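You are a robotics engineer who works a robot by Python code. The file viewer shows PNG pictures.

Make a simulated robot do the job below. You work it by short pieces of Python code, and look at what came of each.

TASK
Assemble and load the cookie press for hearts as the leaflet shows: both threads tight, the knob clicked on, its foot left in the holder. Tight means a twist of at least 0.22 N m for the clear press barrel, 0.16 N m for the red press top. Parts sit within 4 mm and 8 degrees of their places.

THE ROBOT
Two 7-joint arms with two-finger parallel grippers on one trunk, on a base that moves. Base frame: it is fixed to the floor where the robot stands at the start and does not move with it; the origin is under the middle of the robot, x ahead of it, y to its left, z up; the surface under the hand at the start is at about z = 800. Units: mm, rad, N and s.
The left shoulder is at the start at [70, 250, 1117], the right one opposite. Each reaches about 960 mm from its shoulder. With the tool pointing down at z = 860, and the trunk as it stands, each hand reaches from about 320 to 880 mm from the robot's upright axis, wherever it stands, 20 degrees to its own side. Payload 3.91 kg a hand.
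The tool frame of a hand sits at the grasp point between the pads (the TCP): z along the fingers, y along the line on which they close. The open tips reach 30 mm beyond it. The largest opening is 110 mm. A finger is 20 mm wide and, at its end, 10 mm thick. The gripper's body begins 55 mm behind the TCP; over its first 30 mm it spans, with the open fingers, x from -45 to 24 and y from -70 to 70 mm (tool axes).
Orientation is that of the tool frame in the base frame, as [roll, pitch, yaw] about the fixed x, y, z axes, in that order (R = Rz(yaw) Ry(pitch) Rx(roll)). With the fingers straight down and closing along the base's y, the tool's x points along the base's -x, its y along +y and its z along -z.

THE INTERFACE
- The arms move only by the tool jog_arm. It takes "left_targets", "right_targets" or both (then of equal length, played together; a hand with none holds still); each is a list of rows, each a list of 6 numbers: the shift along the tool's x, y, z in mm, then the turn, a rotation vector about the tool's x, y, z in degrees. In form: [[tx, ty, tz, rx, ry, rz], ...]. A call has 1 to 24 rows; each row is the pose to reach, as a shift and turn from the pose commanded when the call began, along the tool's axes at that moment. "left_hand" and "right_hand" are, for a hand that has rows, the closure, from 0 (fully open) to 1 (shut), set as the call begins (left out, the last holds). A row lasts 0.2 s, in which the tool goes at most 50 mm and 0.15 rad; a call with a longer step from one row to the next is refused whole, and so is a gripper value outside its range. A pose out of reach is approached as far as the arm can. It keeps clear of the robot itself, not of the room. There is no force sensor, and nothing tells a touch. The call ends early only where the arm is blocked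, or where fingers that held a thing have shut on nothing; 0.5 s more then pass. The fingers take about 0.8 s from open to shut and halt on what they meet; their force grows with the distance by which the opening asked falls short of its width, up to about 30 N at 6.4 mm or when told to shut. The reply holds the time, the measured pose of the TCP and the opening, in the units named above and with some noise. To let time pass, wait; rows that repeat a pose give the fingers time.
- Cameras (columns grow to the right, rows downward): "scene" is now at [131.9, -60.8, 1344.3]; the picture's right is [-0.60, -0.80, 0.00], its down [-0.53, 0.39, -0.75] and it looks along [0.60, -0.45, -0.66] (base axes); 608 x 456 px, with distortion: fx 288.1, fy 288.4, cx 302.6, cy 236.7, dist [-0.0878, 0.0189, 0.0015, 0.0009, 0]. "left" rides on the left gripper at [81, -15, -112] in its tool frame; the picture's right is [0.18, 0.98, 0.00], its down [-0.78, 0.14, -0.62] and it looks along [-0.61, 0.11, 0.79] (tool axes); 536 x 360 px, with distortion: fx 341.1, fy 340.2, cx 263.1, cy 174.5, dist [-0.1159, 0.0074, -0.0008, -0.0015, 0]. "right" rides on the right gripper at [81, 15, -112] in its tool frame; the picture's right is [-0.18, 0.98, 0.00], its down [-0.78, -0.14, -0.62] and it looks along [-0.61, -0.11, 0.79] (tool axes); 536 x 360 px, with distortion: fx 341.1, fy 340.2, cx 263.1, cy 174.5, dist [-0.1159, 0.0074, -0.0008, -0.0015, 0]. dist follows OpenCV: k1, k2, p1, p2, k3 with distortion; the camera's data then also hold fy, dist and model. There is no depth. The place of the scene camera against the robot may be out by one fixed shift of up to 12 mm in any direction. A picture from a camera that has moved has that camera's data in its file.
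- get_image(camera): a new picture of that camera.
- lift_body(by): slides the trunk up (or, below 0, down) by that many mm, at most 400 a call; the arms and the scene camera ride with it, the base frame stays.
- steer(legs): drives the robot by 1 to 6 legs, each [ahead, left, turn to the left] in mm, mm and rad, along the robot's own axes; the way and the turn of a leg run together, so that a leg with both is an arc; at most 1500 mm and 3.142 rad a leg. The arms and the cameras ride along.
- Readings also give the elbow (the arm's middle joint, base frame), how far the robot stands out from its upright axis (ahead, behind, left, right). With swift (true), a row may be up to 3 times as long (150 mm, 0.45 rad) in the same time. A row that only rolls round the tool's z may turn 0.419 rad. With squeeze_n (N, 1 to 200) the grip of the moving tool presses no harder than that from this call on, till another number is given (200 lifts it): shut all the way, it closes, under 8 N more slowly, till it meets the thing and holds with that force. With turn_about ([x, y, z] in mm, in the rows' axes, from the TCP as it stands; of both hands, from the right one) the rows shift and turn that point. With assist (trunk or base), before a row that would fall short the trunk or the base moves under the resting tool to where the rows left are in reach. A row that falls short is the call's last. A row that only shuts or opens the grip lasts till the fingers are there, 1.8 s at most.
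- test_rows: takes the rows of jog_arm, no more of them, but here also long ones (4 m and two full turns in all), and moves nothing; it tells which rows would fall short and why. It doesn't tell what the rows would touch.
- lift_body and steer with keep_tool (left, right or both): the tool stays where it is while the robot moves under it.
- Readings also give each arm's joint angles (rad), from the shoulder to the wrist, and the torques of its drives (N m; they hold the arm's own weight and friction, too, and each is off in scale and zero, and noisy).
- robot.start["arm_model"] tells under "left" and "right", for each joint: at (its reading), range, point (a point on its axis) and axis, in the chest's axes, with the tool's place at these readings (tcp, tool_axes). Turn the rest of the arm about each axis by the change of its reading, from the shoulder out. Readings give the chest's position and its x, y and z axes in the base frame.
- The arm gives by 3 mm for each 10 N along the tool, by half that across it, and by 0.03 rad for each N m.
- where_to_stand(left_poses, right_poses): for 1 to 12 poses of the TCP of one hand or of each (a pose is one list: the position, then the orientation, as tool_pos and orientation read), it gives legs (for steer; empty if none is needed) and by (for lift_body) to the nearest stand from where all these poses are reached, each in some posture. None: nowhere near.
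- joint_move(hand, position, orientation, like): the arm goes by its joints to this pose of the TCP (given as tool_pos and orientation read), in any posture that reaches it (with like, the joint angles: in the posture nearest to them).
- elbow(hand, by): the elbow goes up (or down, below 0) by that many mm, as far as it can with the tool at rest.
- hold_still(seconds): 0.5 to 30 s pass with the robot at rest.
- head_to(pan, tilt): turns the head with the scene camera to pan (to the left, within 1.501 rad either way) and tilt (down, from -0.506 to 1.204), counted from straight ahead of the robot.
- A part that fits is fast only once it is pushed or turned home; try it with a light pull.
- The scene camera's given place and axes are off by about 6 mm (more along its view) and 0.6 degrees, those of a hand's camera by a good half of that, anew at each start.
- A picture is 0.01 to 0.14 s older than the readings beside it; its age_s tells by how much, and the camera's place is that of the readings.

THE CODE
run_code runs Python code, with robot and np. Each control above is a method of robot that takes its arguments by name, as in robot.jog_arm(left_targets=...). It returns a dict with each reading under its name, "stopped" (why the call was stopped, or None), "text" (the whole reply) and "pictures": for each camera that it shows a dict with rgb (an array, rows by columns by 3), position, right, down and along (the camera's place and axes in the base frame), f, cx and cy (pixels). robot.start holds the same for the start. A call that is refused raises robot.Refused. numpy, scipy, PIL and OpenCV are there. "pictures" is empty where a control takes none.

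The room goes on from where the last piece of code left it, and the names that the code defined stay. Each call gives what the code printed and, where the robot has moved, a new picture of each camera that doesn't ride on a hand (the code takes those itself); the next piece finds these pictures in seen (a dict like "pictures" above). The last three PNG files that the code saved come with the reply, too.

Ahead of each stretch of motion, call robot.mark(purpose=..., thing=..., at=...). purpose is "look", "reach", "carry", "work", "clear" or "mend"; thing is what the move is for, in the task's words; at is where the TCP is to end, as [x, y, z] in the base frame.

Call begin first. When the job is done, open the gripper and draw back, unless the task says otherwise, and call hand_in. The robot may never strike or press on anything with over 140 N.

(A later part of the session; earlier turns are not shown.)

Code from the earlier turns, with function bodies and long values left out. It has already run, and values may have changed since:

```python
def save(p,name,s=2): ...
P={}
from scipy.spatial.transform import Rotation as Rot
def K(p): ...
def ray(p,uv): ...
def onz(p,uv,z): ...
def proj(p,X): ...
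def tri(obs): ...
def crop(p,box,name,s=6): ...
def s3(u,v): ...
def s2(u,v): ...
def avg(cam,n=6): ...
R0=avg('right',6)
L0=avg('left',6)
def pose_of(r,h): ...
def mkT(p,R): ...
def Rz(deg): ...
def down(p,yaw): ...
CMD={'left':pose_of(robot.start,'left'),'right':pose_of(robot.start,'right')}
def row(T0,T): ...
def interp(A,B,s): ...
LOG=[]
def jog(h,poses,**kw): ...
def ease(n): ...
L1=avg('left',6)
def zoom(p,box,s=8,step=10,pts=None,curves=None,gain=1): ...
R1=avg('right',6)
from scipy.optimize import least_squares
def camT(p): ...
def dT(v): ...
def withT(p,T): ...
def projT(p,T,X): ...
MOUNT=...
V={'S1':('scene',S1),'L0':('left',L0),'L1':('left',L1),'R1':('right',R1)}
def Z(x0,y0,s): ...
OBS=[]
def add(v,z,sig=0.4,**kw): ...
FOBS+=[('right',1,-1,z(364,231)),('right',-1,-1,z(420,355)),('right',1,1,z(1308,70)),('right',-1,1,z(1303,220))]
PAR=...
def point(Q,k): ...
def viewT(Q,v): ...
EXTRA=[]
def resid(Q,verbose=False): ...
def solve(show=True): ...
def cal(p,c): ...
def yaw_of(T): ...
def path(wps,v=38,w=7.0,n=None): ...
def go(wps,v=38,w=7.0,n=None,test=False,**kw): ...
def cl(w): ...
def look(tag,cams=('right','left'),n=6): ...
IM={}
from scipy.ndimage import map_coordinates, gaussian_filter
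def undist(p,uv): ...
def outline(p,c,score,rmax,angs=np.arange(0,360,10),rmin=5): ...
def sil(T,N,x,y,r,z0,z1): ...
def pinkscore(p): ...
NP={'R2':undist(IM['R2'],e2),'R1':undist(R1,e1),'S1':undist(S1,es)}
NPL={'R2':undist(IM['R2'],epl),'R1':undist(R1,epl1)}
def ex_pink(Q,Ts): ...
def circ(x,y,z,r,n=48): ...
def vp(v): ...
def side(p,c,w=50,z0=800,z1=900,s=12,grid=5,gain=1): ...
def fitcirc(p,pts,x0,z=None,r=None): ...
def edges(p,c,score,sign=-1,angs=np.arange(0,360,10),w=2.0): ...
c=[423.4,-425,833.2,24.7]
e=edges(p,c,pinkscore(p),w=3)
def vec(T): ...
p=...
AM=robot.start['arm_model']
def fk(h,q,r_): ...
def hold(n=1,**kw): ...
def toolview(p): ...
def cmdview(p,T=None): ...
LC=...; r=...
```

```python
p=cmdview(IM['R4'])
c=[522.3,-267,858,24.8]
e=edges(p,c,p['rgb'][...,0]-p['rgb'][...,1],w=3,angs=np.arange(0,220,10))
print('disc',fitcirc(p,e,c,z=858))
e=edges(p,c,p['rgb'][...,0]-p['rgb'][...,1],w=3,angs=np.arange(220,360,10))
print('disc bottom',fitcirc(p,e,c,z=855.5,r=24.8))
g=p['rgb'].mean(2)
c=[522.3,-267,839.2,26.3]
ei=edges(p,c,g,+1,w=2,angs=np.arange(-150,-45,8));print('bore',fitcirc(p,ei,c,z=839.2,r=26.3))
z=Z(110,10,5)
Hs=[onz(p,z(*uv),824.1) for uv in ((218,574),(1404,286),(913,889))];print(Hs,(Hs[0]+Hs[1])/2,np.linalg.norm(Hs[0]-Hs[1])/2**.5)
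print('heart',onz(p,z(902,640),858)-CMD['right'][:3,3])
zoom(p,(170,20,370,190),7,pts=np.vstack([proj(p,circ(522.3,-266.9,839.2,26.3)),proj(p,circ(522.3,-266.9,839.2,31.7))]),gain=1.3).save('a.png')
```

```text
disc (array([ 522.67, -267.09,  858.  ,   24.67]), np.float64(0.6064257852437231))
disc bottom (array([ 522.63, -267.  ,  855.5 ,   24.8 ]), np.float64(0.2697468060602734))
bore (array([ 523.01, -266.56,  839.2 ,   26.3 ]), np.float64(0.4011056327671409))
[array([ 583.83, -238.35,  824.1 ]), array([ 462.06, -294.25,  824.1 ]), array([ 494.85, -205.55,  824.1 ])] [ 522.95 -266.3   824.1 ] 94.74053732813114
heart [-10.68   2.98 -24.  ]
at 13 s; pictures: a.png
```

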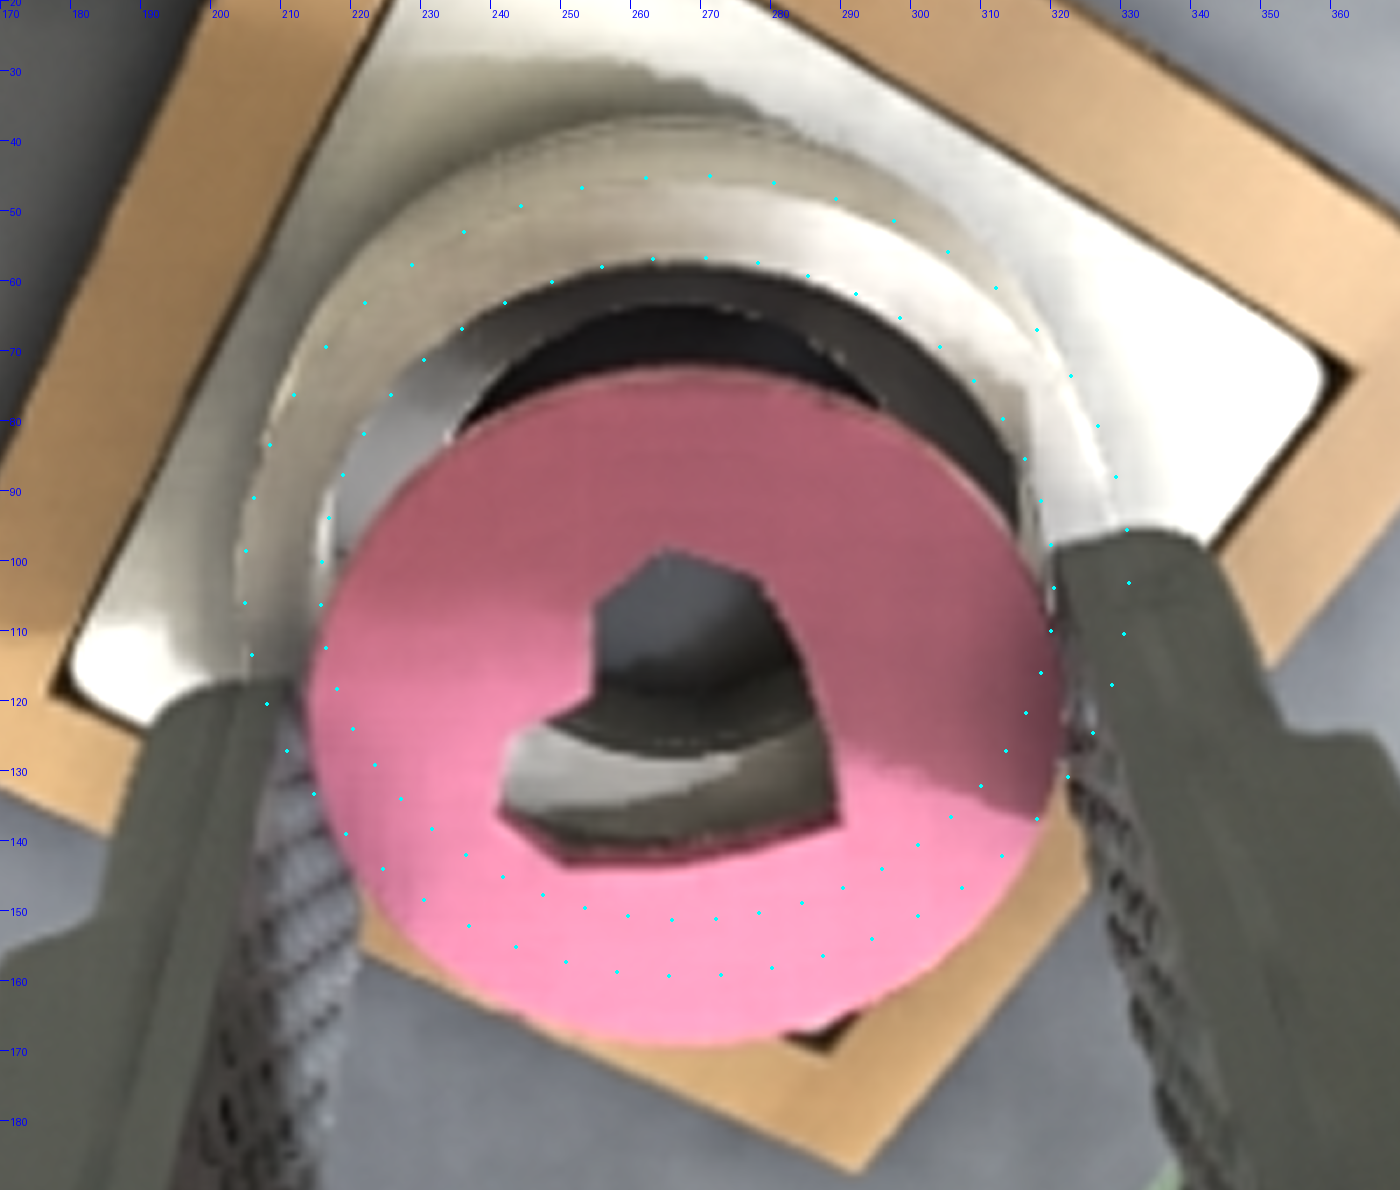

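```python
robot.mark(purpose='carry',thing='pink heart disc',at=[522.3,-265.2,867.8])
r=go([(522.3,-265.2,867.8,110)],v=7)
look('5')
p=cmdview(IM['R5'])
c=[523,-266.5,843.8,24.8]
e=edges(p,c,p['rgb'][...,0]-p['rgb'][...,1],w=3,angs=np.arange(0,220,10))
print('disc',fitcirc(p,e,c,z=843.8))
zoom(p,(170,30,370,200),7,pts=np.vstack([proj(p,circ(523,-266.5,839.2,26.3)),proj(p,circ(523,-266.5,839.2,31.5))]),gain=1.3).save('a.png')
side(LC(IM['L5']),PAR['hold'],60,815,875,14).save('b.png')
```

```text
right t 14.1 stopped None pos [ 521.6 -264.9  870.7] err [-0.7  0.3  2.9] rot err [ 0.07 -0.19  0.21] w 49.1
   q [ 1.01  0.9  -1.02  2.    1.29 -1.78 -0.95] tau [19.55  4.62  8.48  2.91 -0.08 -0.09  0.16]
disc (array([ 523.01, -266.63,  843.8 ,   24.62]), np.float64(0.11073886303083559))
right dir [-0.95 -0.32]
at 14 s; pictures: scene, a.png, b.png
```

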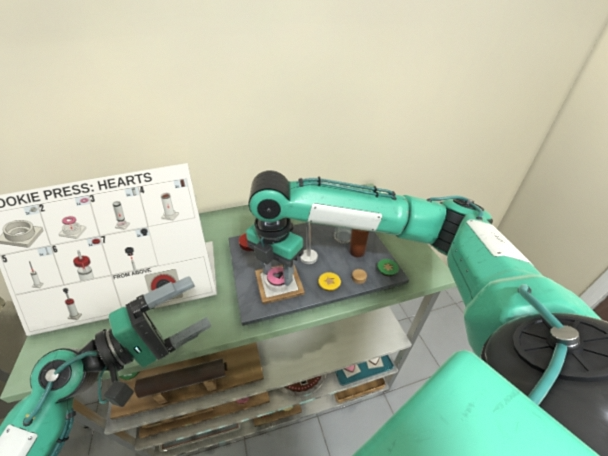

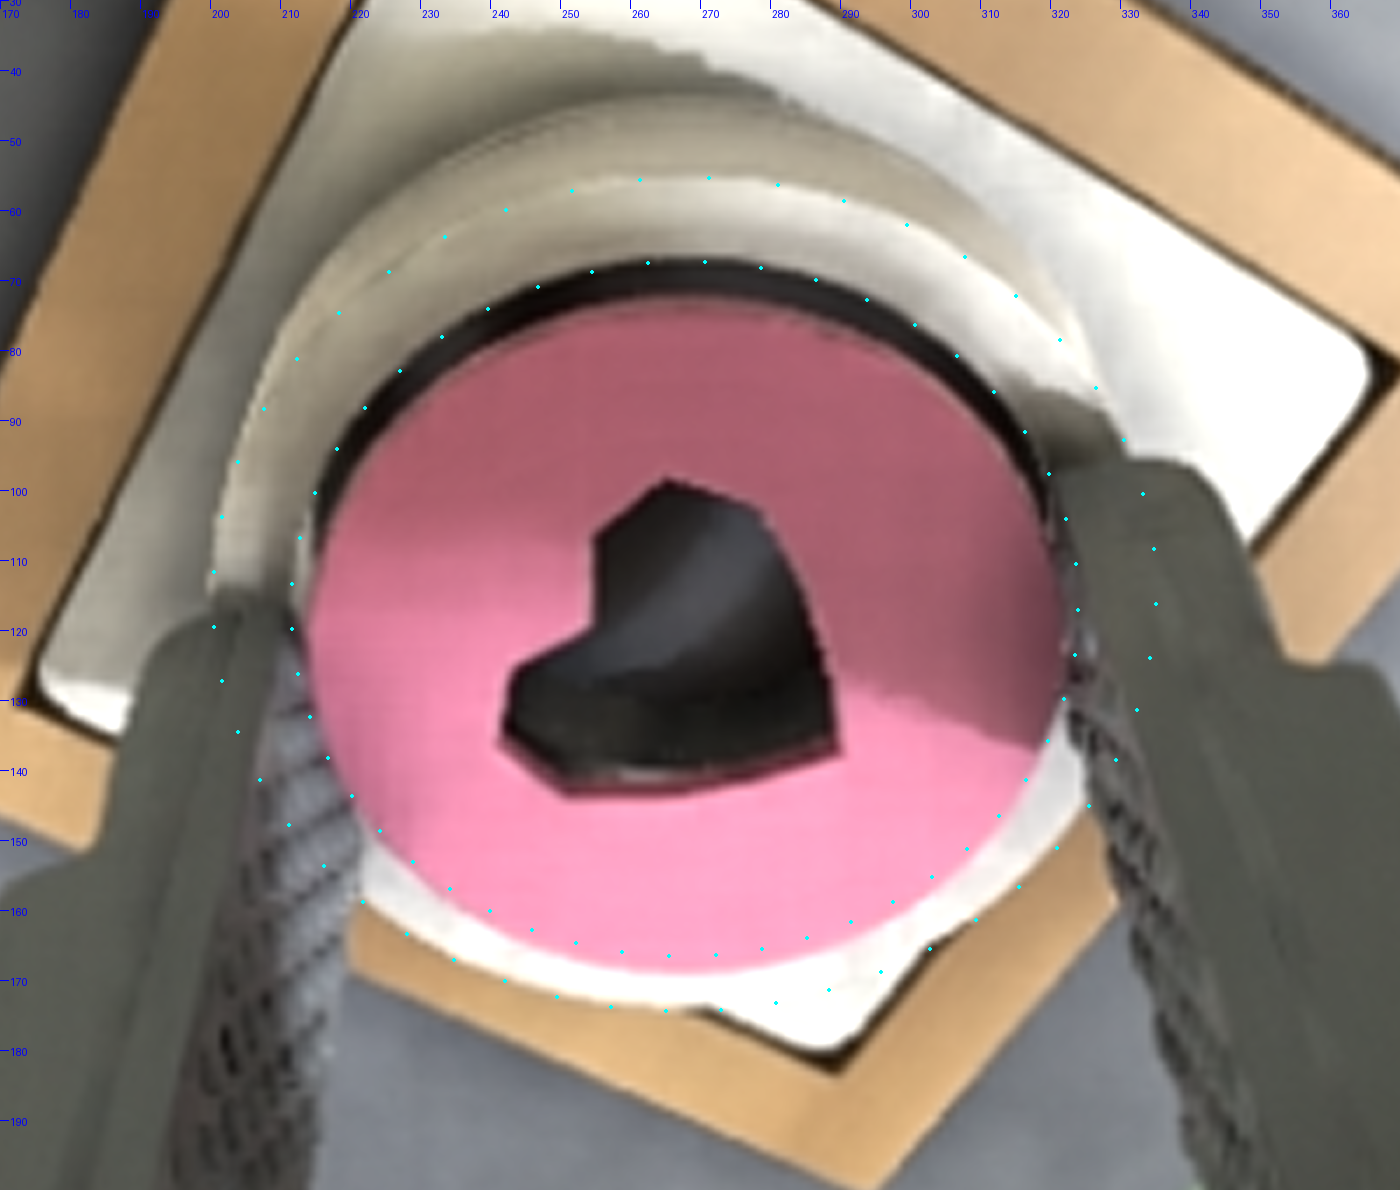

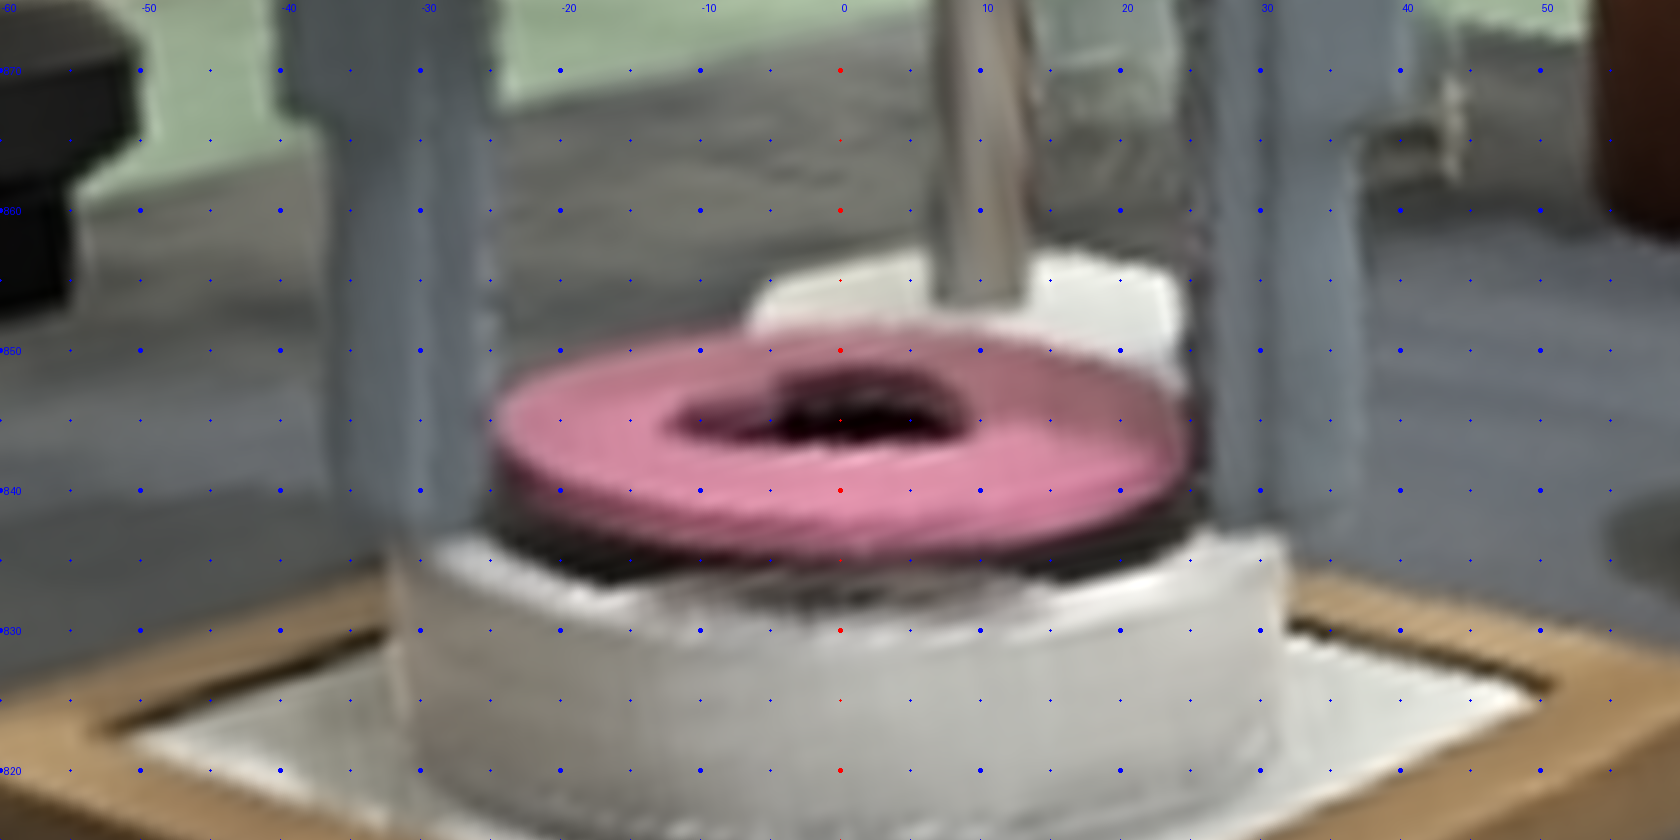

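```python
robot.mark(purpose='clear',thing='pink heart disc',at=[522.3,-265.2,867.8])
r=hold(right_hand=cl(72))
look('6',('right','left','scene'))
p=cmdview(IM['R6'])
zoom(p,(170,30,370,200),6,gain=1.2).save('a.png')
side(LC(IM['L6']),PAR['hold'],60,815,875,10).save('b.png')
side(vp('L1'),PAR['bar'],50,800,965,7).save('c.png')
```

```text
right t 14.6 stopped None pos [ 522.1 -264.   868.2] err [-0.2  1.2  0.4] rot err [0.08 0.13 0.33] w 72.1
   q [ 1.01  0.9  -1.02  2.    1.29 -1.78 -0.95] tau [20.31  5.61  9.95  3.92 -0.1   0.14  0.24]
right dir [-0.95 -0.32]
right dir [-0.97 -0.24]
at 15 s; pictures: scene, a.png, b.png, c.png
```

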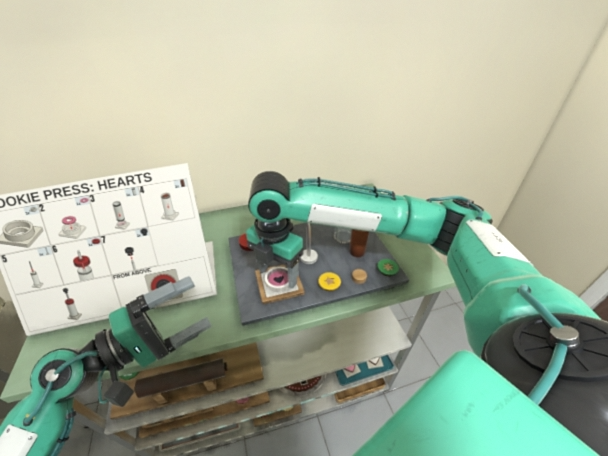

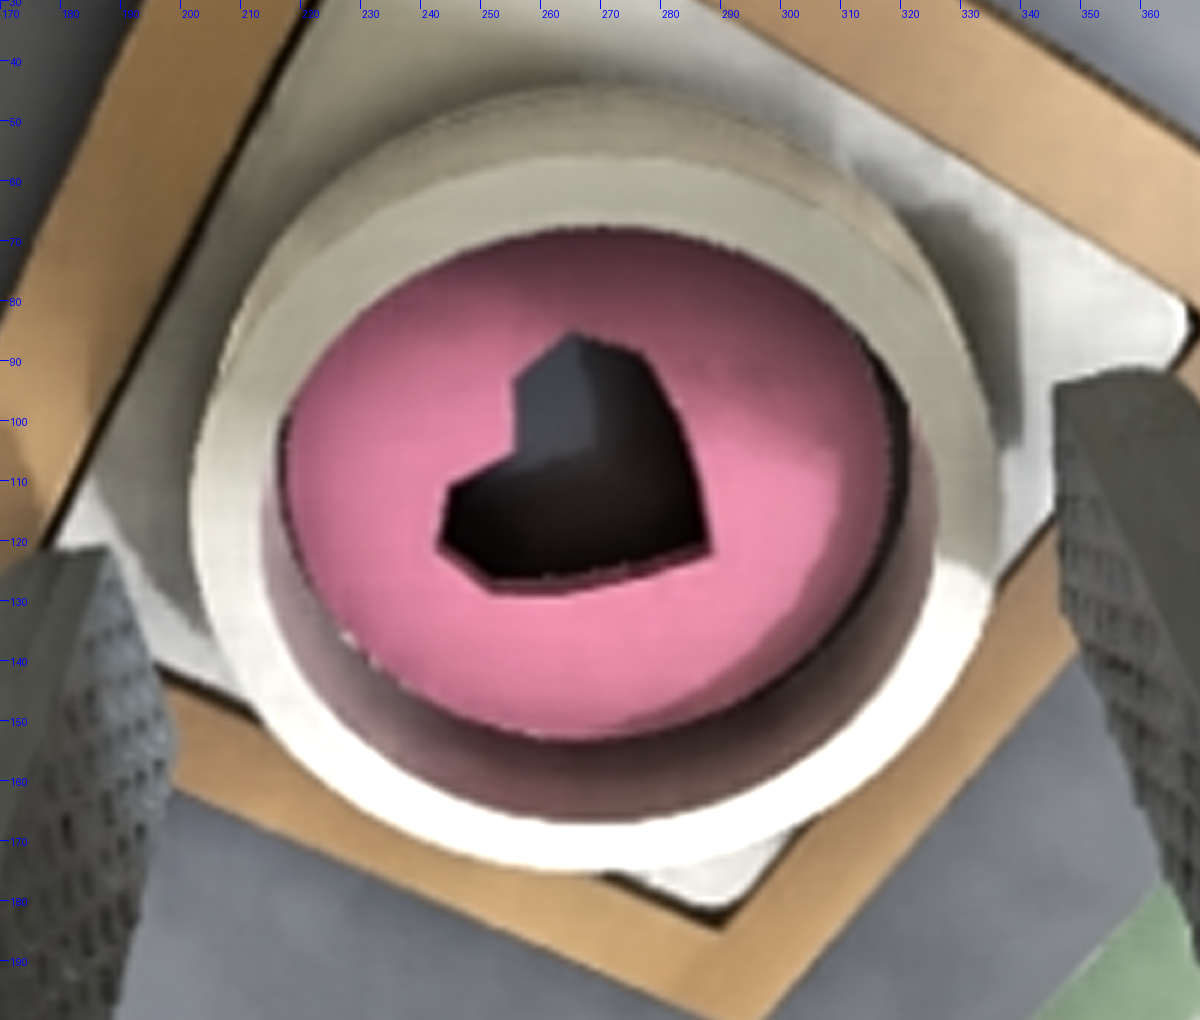

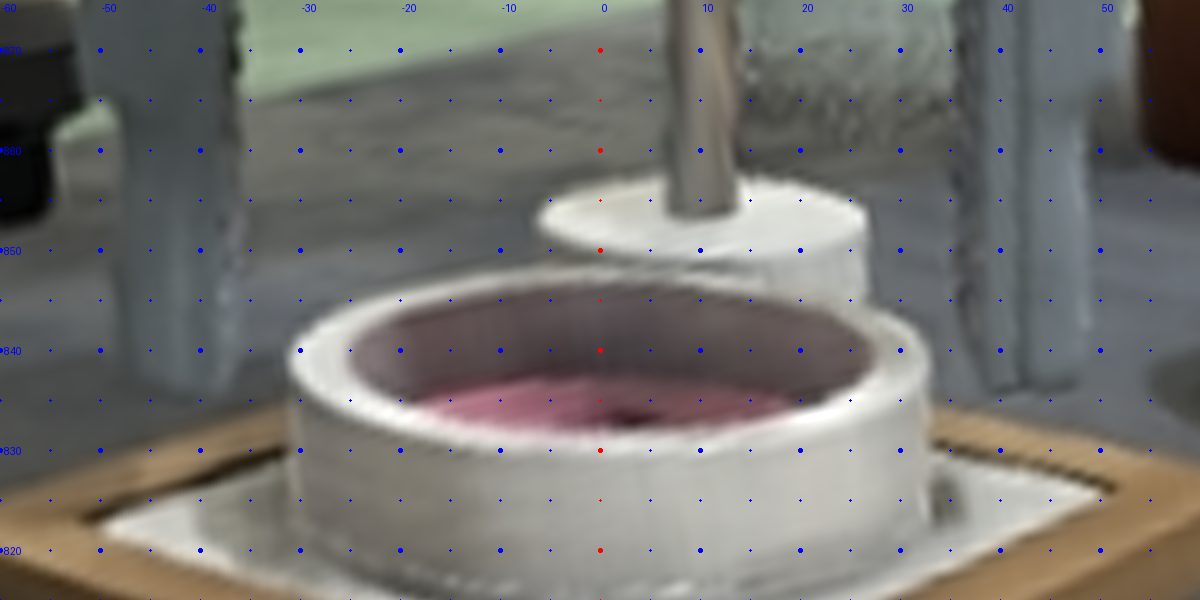

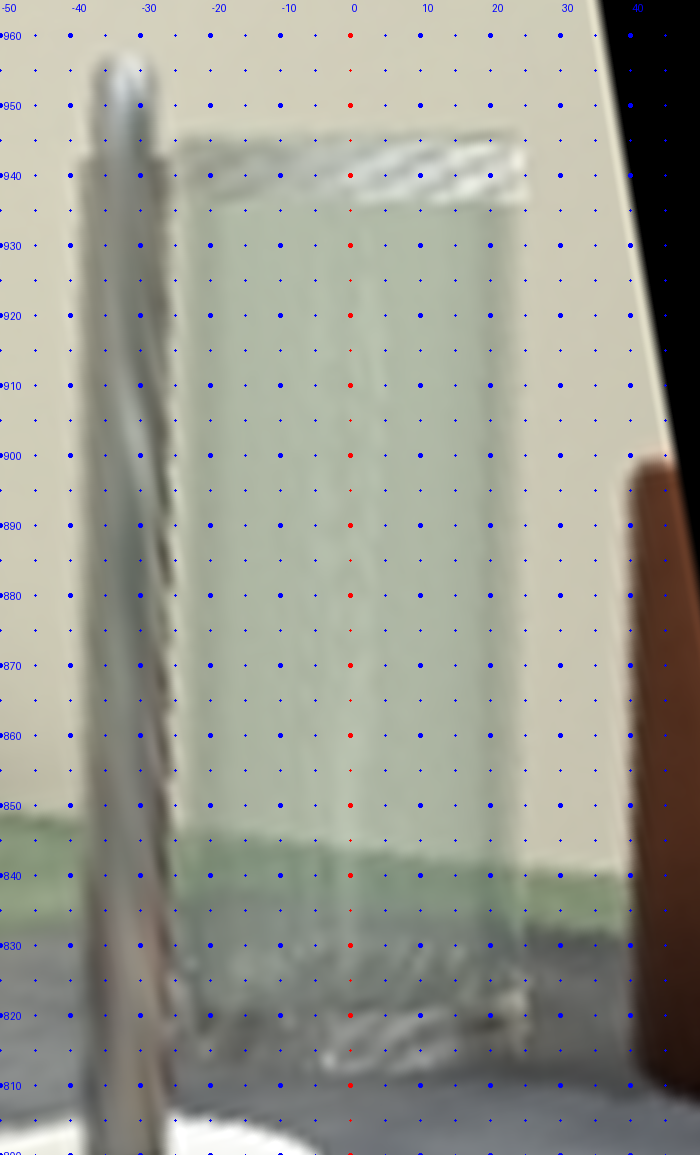

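```python
p=cmdview(IM['R6']);g=p['rgb'][...,1]
c=[522.3,-266.7,839.2,26.3]
ei=edges(p,c,g,+1,w=2);print('bore',fitcirc(p,ei,c,z=839.2))
c=[522.7,-266.7,829,24.7]
e=edges(p,c,p['rgb'][...,0],w=2,angs=list(range(100,220,8))+[0,10,20]);print('disc',fitcirc(p,e,c,r=24.7))
robot.mark(purpose='reach',thing='clear press barrel',at=[548.7,-493.5,920])
r=go([(522.3,-268,945,114),(533,-345,1020,138),(546,-455,1018,162),(548.7,-493.5,992,170)],right_hand=cl(74))
look('7');zoom(IM['R7'],(0,0,536,260),3).save('a.png')
p=cmdview(IM['R7'])
zoom(p,(170,0,370,170),7,pts=np.vstack([proj(p,circ(548.7,-493.5,945.5,25.3)),proj(p,circ(548.7,-493.5,816,25.3))]),gain=1.2).save('b.png')
side(LC(IM['L7']),PAR['bar'],60,920,1000,10).save('c.png')
```

```text
bore (array([ 522.15, -266.41,  839.2 ,   26.42]), np.float64(0.9044241436434245))
disc (array([ 522.78, -266.83,  829.32,   24.7 ]), np.float64(0.1103230327628079))
right t 17.8 stopped None pos [ 547.8 -493.1  994. ] err [-0.9  0.4  2. ] rot err [ 0.21  0.02 -0.14] w 75.2
   q [ 1.35  1.26 -1.12  1.71  1.53 -1.81 -2.53] tau [18.47  3.59 10.65  1.59 -0.05  0.09  0.22]
right dir [-0.97 -0.24]
at 18 s; pictures: scene, a.png, b.png, c.png
```

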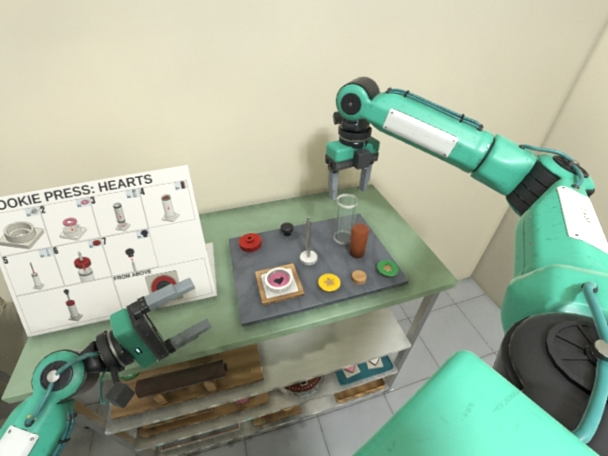

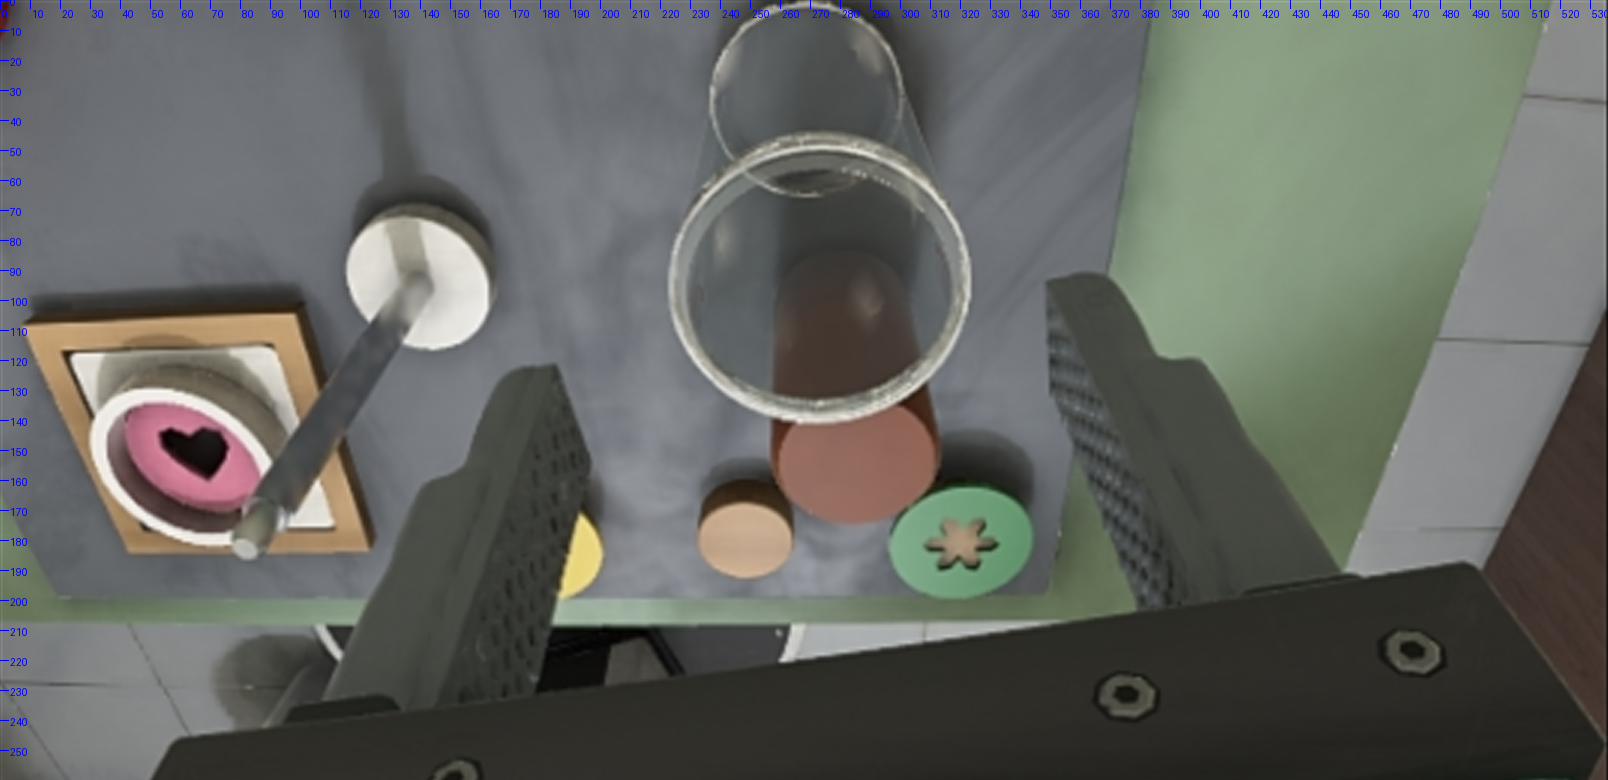

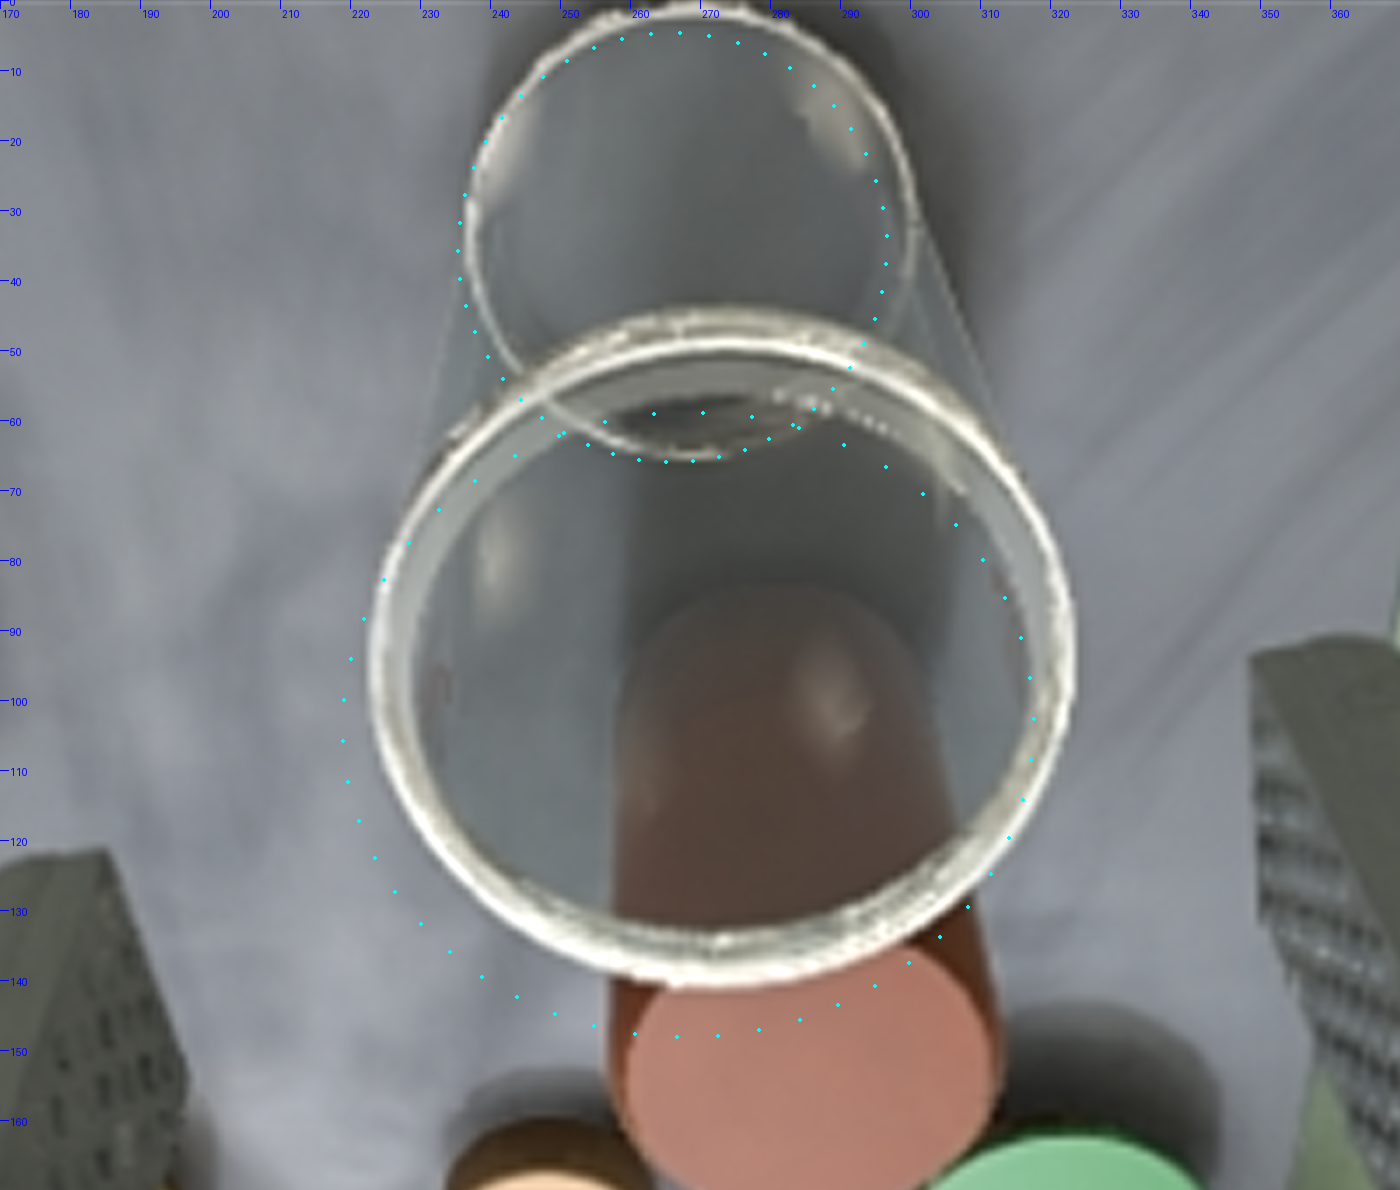

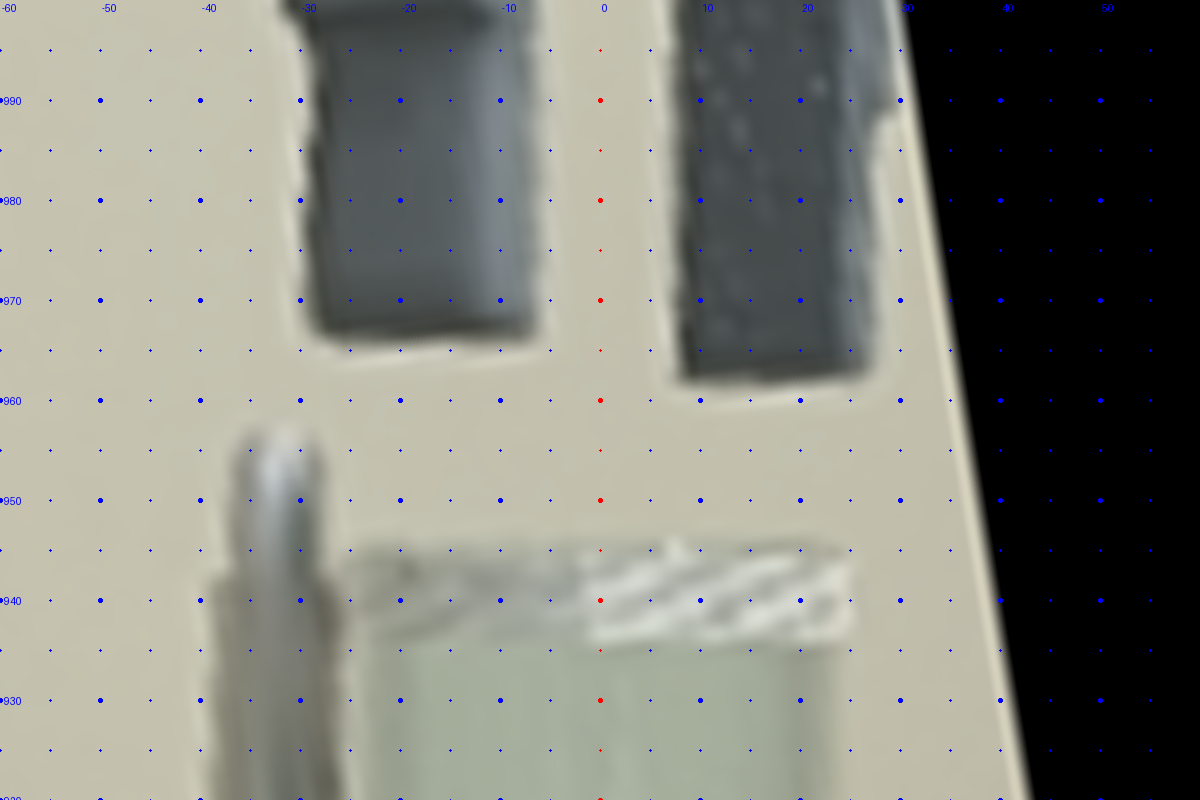

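```python
p=cmdview(IM['R7']);g=p['rgb'][...,1]
def fitcyl(p,pts,x0,z0,z1,r=None):
    N=undist(p,pts);T=camT(p)
    s=least_squares(lambda x:np.r_[sil(T,N,x[0],x[1],x[2] if r is None else r,z0,z1),1e-4*(x-x0)],np.array(x0,float),loss='soft_l1',f_scale=.3)
    return s.x,np.sqrt(np.mean(s.fun**2))
e=edges(p,[552,-496,941,27],g,-1,w=3)
print('bar top',fitcyl(p,e,[552,-496,25.5],936,945))
z=Z(170,0,7)
print('bar bottom',fitcirc(p,[z(*a) for a in ((468,230),(540,68),(690,10),(850,80),(913,230),(690,455),(520,372))],[552,-496,820,25],z=821))
print('bar inner',fitcirc(p,[z(*a) for a in ((412,680),(480,500),(720,395),(1035,660))],[552,-496,945,22],z=945.5))
e2=edges(p,[485.4,-483.7,901,20],p['rgb'][...,0]-p['rgb'][...,2],-1,w=4,angs=np.arange(90,270,10))
print('dough',fitcirc(p,e2,[485,-484,901,20],z=901))
e3=edges(p,[544.3,-370.7,826.2,21.4],g,-1,w=2.5)
print('pl',fitcirc(p,e3,[544,-370,826,21],z=826.2))
print('rod',onz(p,(82.3,182),952.5))
print('hold',[onz(p,(u/3,v/3),824.1)-point(PAR,k) for k,(u,v) in dict(H_bl=(24,324),H_br=(297,313),H_fr=(368,551),H_fl=(130,553)).items()])
zoom(p,(170,0,370,200),6,pts=np.vstack([e,e2,proj(p,circ(485.4,-483.7,816,20))]),gain=1.2).save('b.png')
zoom(p,(0,60,180,200),8,pts=e3).save('a.png')
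```

```text
bar top (array([ 551.54, -497.19,   24.98]), np.float64(1.1853349168243146))
bar bottom (array([ 550.91, -496.46,  821.  ,   25.62]), np.float64(0.1424035527623946))
bar inner (array([ 551.58, -497.24,  945.5 ,   22.58]), np.float64(0.14122330932585136))
dough (array([ 488.81, -485.25,  901.  ,   19.82]), np.float64(0.17232312317277967))
pl (array([ 545.02, -371.54,  826.2 ,   21.39]), np.float64(0.33741348599381754))
rod [ 546.52 -375.12  952.5 ]
hold [array([ 0.22, -2.37,  0.01]), array([ 0.42, -1.69,  0.01]), array([ 1.76, -0.39,  0.01]), array([ 0.59, -1.53,  0.01])]
at 18 s; pictures: b.png, a.png
```

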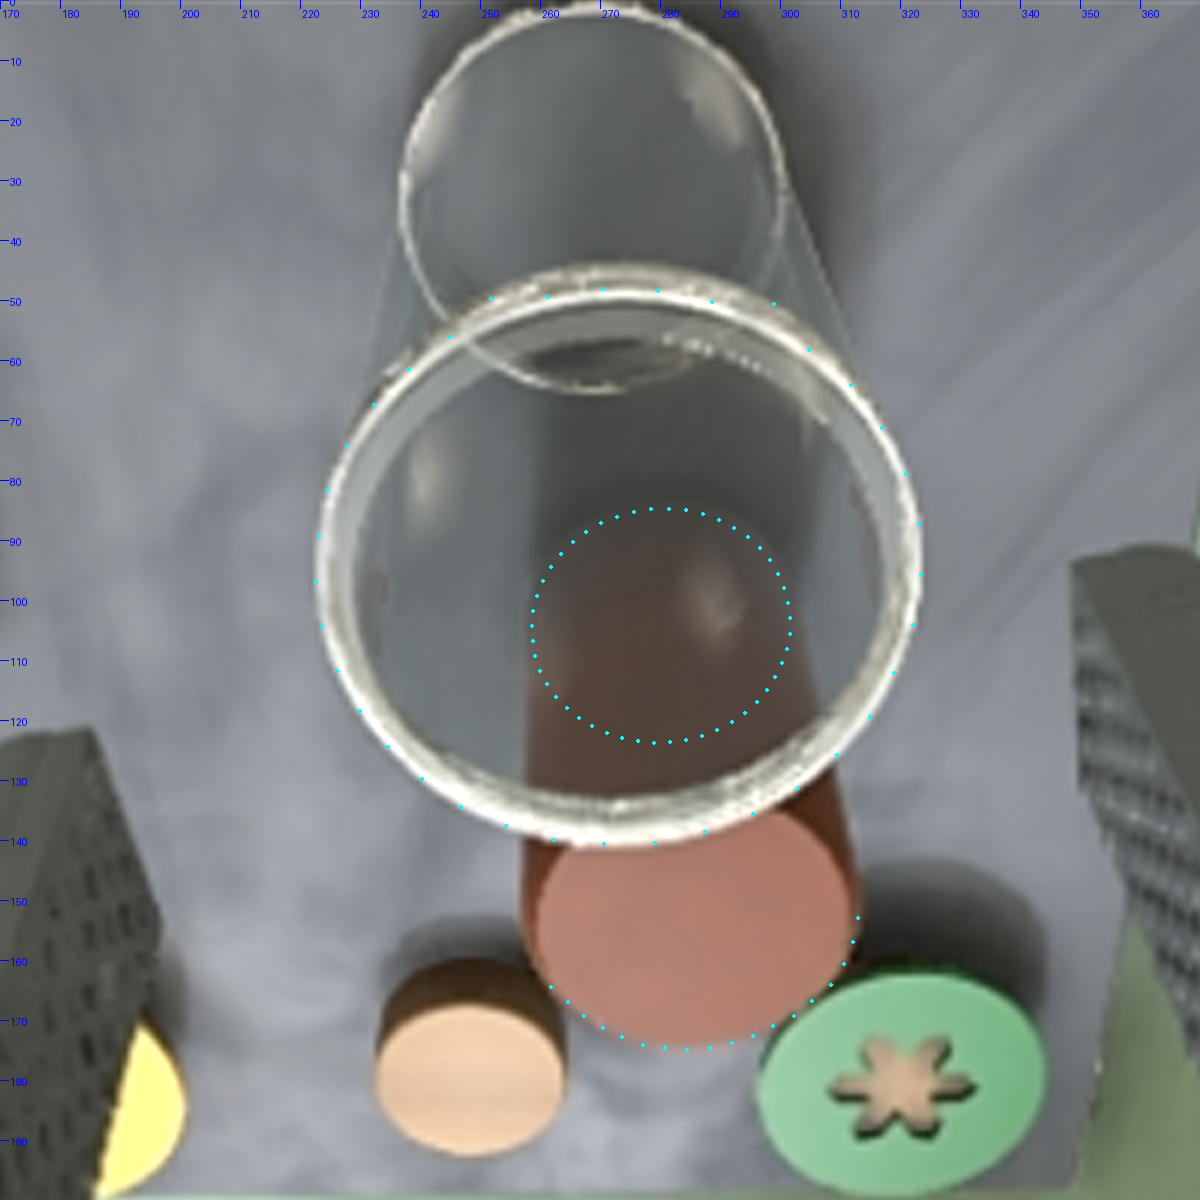

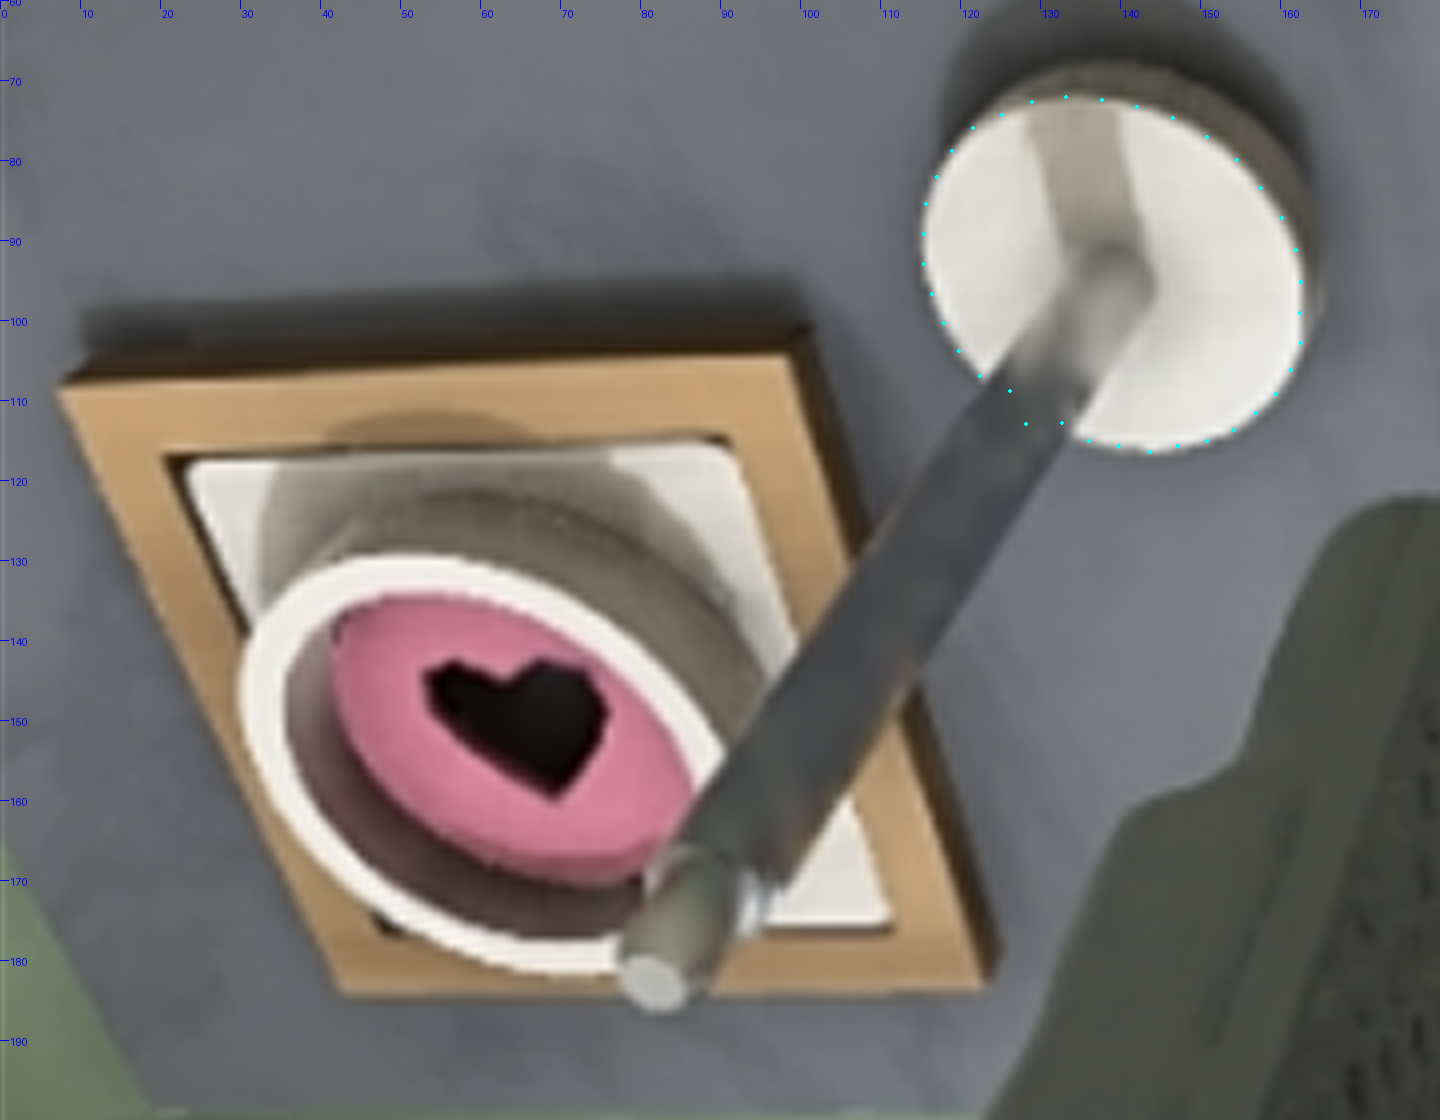

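```python
def cmdraw(p,pos):
    Tt=camT(p)@np.linalg.inv(MOUNT['right']);print('tilt',Tt[:3,2]*57.3,'dpos',Tt[:3,3]-pos);Tt[:3,3]=pos
    return withT(p,Tt@MOUNT['right'])
V['R2']=('right',cmdraw(IM['R2'],[424,-426,912]));V['R3']=('right',cmdraw(IM['R3'],[423.2,-424.8,856]))
V['R4']=('right',cmdraw(IM['R4'],[521.9,-265.7,882]));V['R7']=('right',cmdraw(IM['R7'],[548.7,-493.5,992]))
add('R4',Z(110,10,5),H_bl=(218,574),H_fr=(1404,286),H_fl=(913,889))
add('R7',Z(0,60,8),H_bl=(56,388),H_br=(789,352),H_fr=(985,991),H_fl=(343,995),rod=(653,983))
add('R7',Z(170,0,6),green=(902,1086))
PAR['barr']=np.array([25.6]);PAR['dr']=np.array([20.])
NB=undist(R1,e[6:29]);NB0=undist(R1,[Z(170,0,7)(*a) for a in ((468,230),(540,68),(690,10),(850,80),(913,230),(690,455),(520,372))]);ND=undist(R1,e2);NPL['R7']=undist(R1,np.delete(e3,[12,13,14],0))
def ex2(Q,Ts):
    b=Q['bar'];d=Q['dough']
    return np.r_[sil(Ts['R7'],NB,b[0],b[1],Q['barr'][0],936,b[2]-.7)/.6,sil(Ts['R7'],NB0,b[0],b[1],Q['barr'][0]-.3,821,821)/.6,sil(Ts['R7'],ND,d[0],d[1],Q['dr'][0],820,d[2]-1)/.6]
EXTRA[:]=[ex_pink,ex2]
import inspect
_res=resid
def resid(Q,verbose=False):
    out=[];Ts={v:viewT(Q,v) for v in V}
    for v,k,uv,s in OBS:
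        e=projT(V[v][1],Ts[v],point(Q,k))[0]-uv; out.append(e/s)
        if verbose and np.abs(e/s).max()>1.3: print(v,k,e)
    for c,sx,sy,uv in FOBS:
        e=projT(P[c],MOUNT[c]@dT(Q['c_'+c]),np.array([sx*Q['fing'][0],sy*55,Q['fing'][1]]))[0]-uv; out.append(e/0.7)
    out.append((Q['fing']-[10,28.5])/[1,.7])
    out.append(Q['c_scene']/[9,9,11,.6,.6,.6])
    for c in('left','right'): out.append(Q['c_'+c]/[3,3,4,.35,.35,.35])
    for v in V: out.append(Q['v_'+v]/[.7,.7,.7,.15,.15,.15])
    out.append(np.array([Q['green'][2]-Q['pink'][2],Q['yellow'][2]-Q['pink'][2]])/.2)
    for f in EXTRA: out.append(f(Q,Ts))
    return np.concatenate(out)
solve()
```

```text
tilt [  0.09   0.08 -57.3 ] dpos [-1.45  0.55  1.6 ]
tilt [  0.06   0.09 -57.3 ] dpos [-0.55 -1.54  0.62]
tilt [  0.23   0.01 -57.3 ] dpos [-1.59  0.89  1.16]
tilt [  0.09   0.16 -57.3 ] dpos [-1.1   0.94  2.15]
cost 119.17218057451699 439
R1 H_br [-0.09 -0.6 ]
R2 H_br [-0.16  0.54]
c_scene [-10.01  -1.38   5.43  -0.35  -0.16   0.33] +- [3.81 4.12 2.12 0.35 0.32 0.21]
c_left [3.08 2.69 6.69 0.07 0.09 0.22] +- [0.54 0.63 0.67 0.16 0.17 0.12]
c_right [-3.18  2.44  1.47  0.16  0.11  0.43] +- [0.38 0.57 0.59 0.13 0.12 0.1 ]
hold [ 522.63 -266.46  -20.35   95.49  822.8 ] +- [0.46 0.52 0.14 0.22 0.62]
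mat [ 543.05 -379.39  -20.16  276.59  397.84  814.82] +- [1.29 0.93 0.17 2.62 1.32 0.63]
fing [ 9.51 27.79] +- [0.13 0.64]
red [ 683.3  -280.48  837.68] +- [1.1  1.09 1.06]
knob [ 658.56 -383.51  843.17] +- [2.53 3.06 1.97]
pl [ 544.63 -370.48  825.04  949.77] +- [0.45 0.5  0.7  0.78]
bar [ 550.64 -496.34  942.65] +- [0.6  0.53 0.8 ]
dough [ 486.44 -484.2   899.17] +- [0.7  0.52 0.96]
green [ 395.29 -495.89  831.1 ] +- [0.74 0.62 0.77]
pink [ 423.94 -425.35  831.14] +- [0.43 0.44 0.75]
yellow [ 446.47 -355.9   831.14] +- [0.58 0.76 0.77]
v_S1 [-0.05 -0.01  0.02 -0.02 -0.01  0.02] +- [0.7  0.7  0.7  0.15 0.15 0.15]
v_L0 [-0.11 -0.25 -0.19  0.09 -0.09  0.1 ] +- [0.67 0.67 0.69 0.13 0.13 0.14]
v_L1 [ 0.45 -0.03 -0.34 -0.03  0.14  0.09] +- [0.65 0.6  0.65 0.12 0.13 0.13]
v_R1 [ 0.22  0.04  0.49  0.04 -0.04 -0.05] +- [0.58 0.62 0.68 0.11 0.1  0.11]
disc [24.76  3.  ] +- [0.14 0.7 ]
bias [0.31 0.15] +- [0.15 0.12]
heart [ 412.47 -420.89] +- [0.51 0.53]
pldisc [21.28] +- [0.16]
v_R2 [ 0.21 -0.4  -0.23  0.01 -0.    0.03] +- [0.51 0.52 0.45 0.12 0.11 0.11]
v_R3 [-0.21 -0.06  0.11  0.01 -0.    0.02] +- [0.48 0.49 0.49 0.13 0.13 0.15]
barr [26.08] +- [0.14]
dr [20.18] +- [0.4]
v_R4 [ 0.12 -0.27 -0.4   0.04  0.01  0.03] +- [0.52 0.52 0.54 0.13 0.13 0.12]
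v_R7 [-0.71  0.57 -0.61 -0.02  0.02  0.1 ] +- [0.57 0.59 0.61 0.11 0.11 0.11]
at 18 s; pictures: none, as the robot has not moved
```

```python
robot.mark(purpose='reach',thing='clear press barrel',at=[550.8,-496.6,920])
r=go([(550.8,-496.6,965,170),(550.8,-496.6,920,170)],v=20)
look('8',('right',))
p=cmdview(IM['R8'])
zoom(p,(130,0,400,240),5,pts=np.vstack([proj(p,circ(550.8,-496.6,942.6,25.6)),proj(p,circ(550.8,-496.6,820,25.6))]),gain=1.2).save('a.png')
r=hold(right_hand=1,squeeze_n=14)
look('9')
p=cmdview(IM['R9'])
zoom(p,(130,0,400,240),5,pts=np.vstack([proj(p,circ(550.8,-496.6,942.6,25.6)),proj(p,circ(550.8,-496.6,820,25.6))]),gain=1.2).save('b.png')
```

```text
right t 19.1 stopped None pos [ 552.5 -496.5  920.9] err [1.7 0.1 0.9] rot err [ 0.21  0.02 -0.14] w 75.2
   q [ 1.29  1.27 -1.23  1.71  1.5  -1.65 -2.54] tau [17.51  4.35 10.94  2.06 -0.12  0.2   0.29]
right t 20.9 stopped None pos [ 551.4 -496.3  923.9] err [0.6 0.3 3.9] rot err [-0.01  0.12  0.15] w 50.0
   q [ 1.29  1.27 -1.23  1.71  1.5  -1.65 -2.55] tau [17.29  5.2  10.71  2.09  0.1   0.08  0.14]
at 21 s; pictures: scene, a.png, b.png
```

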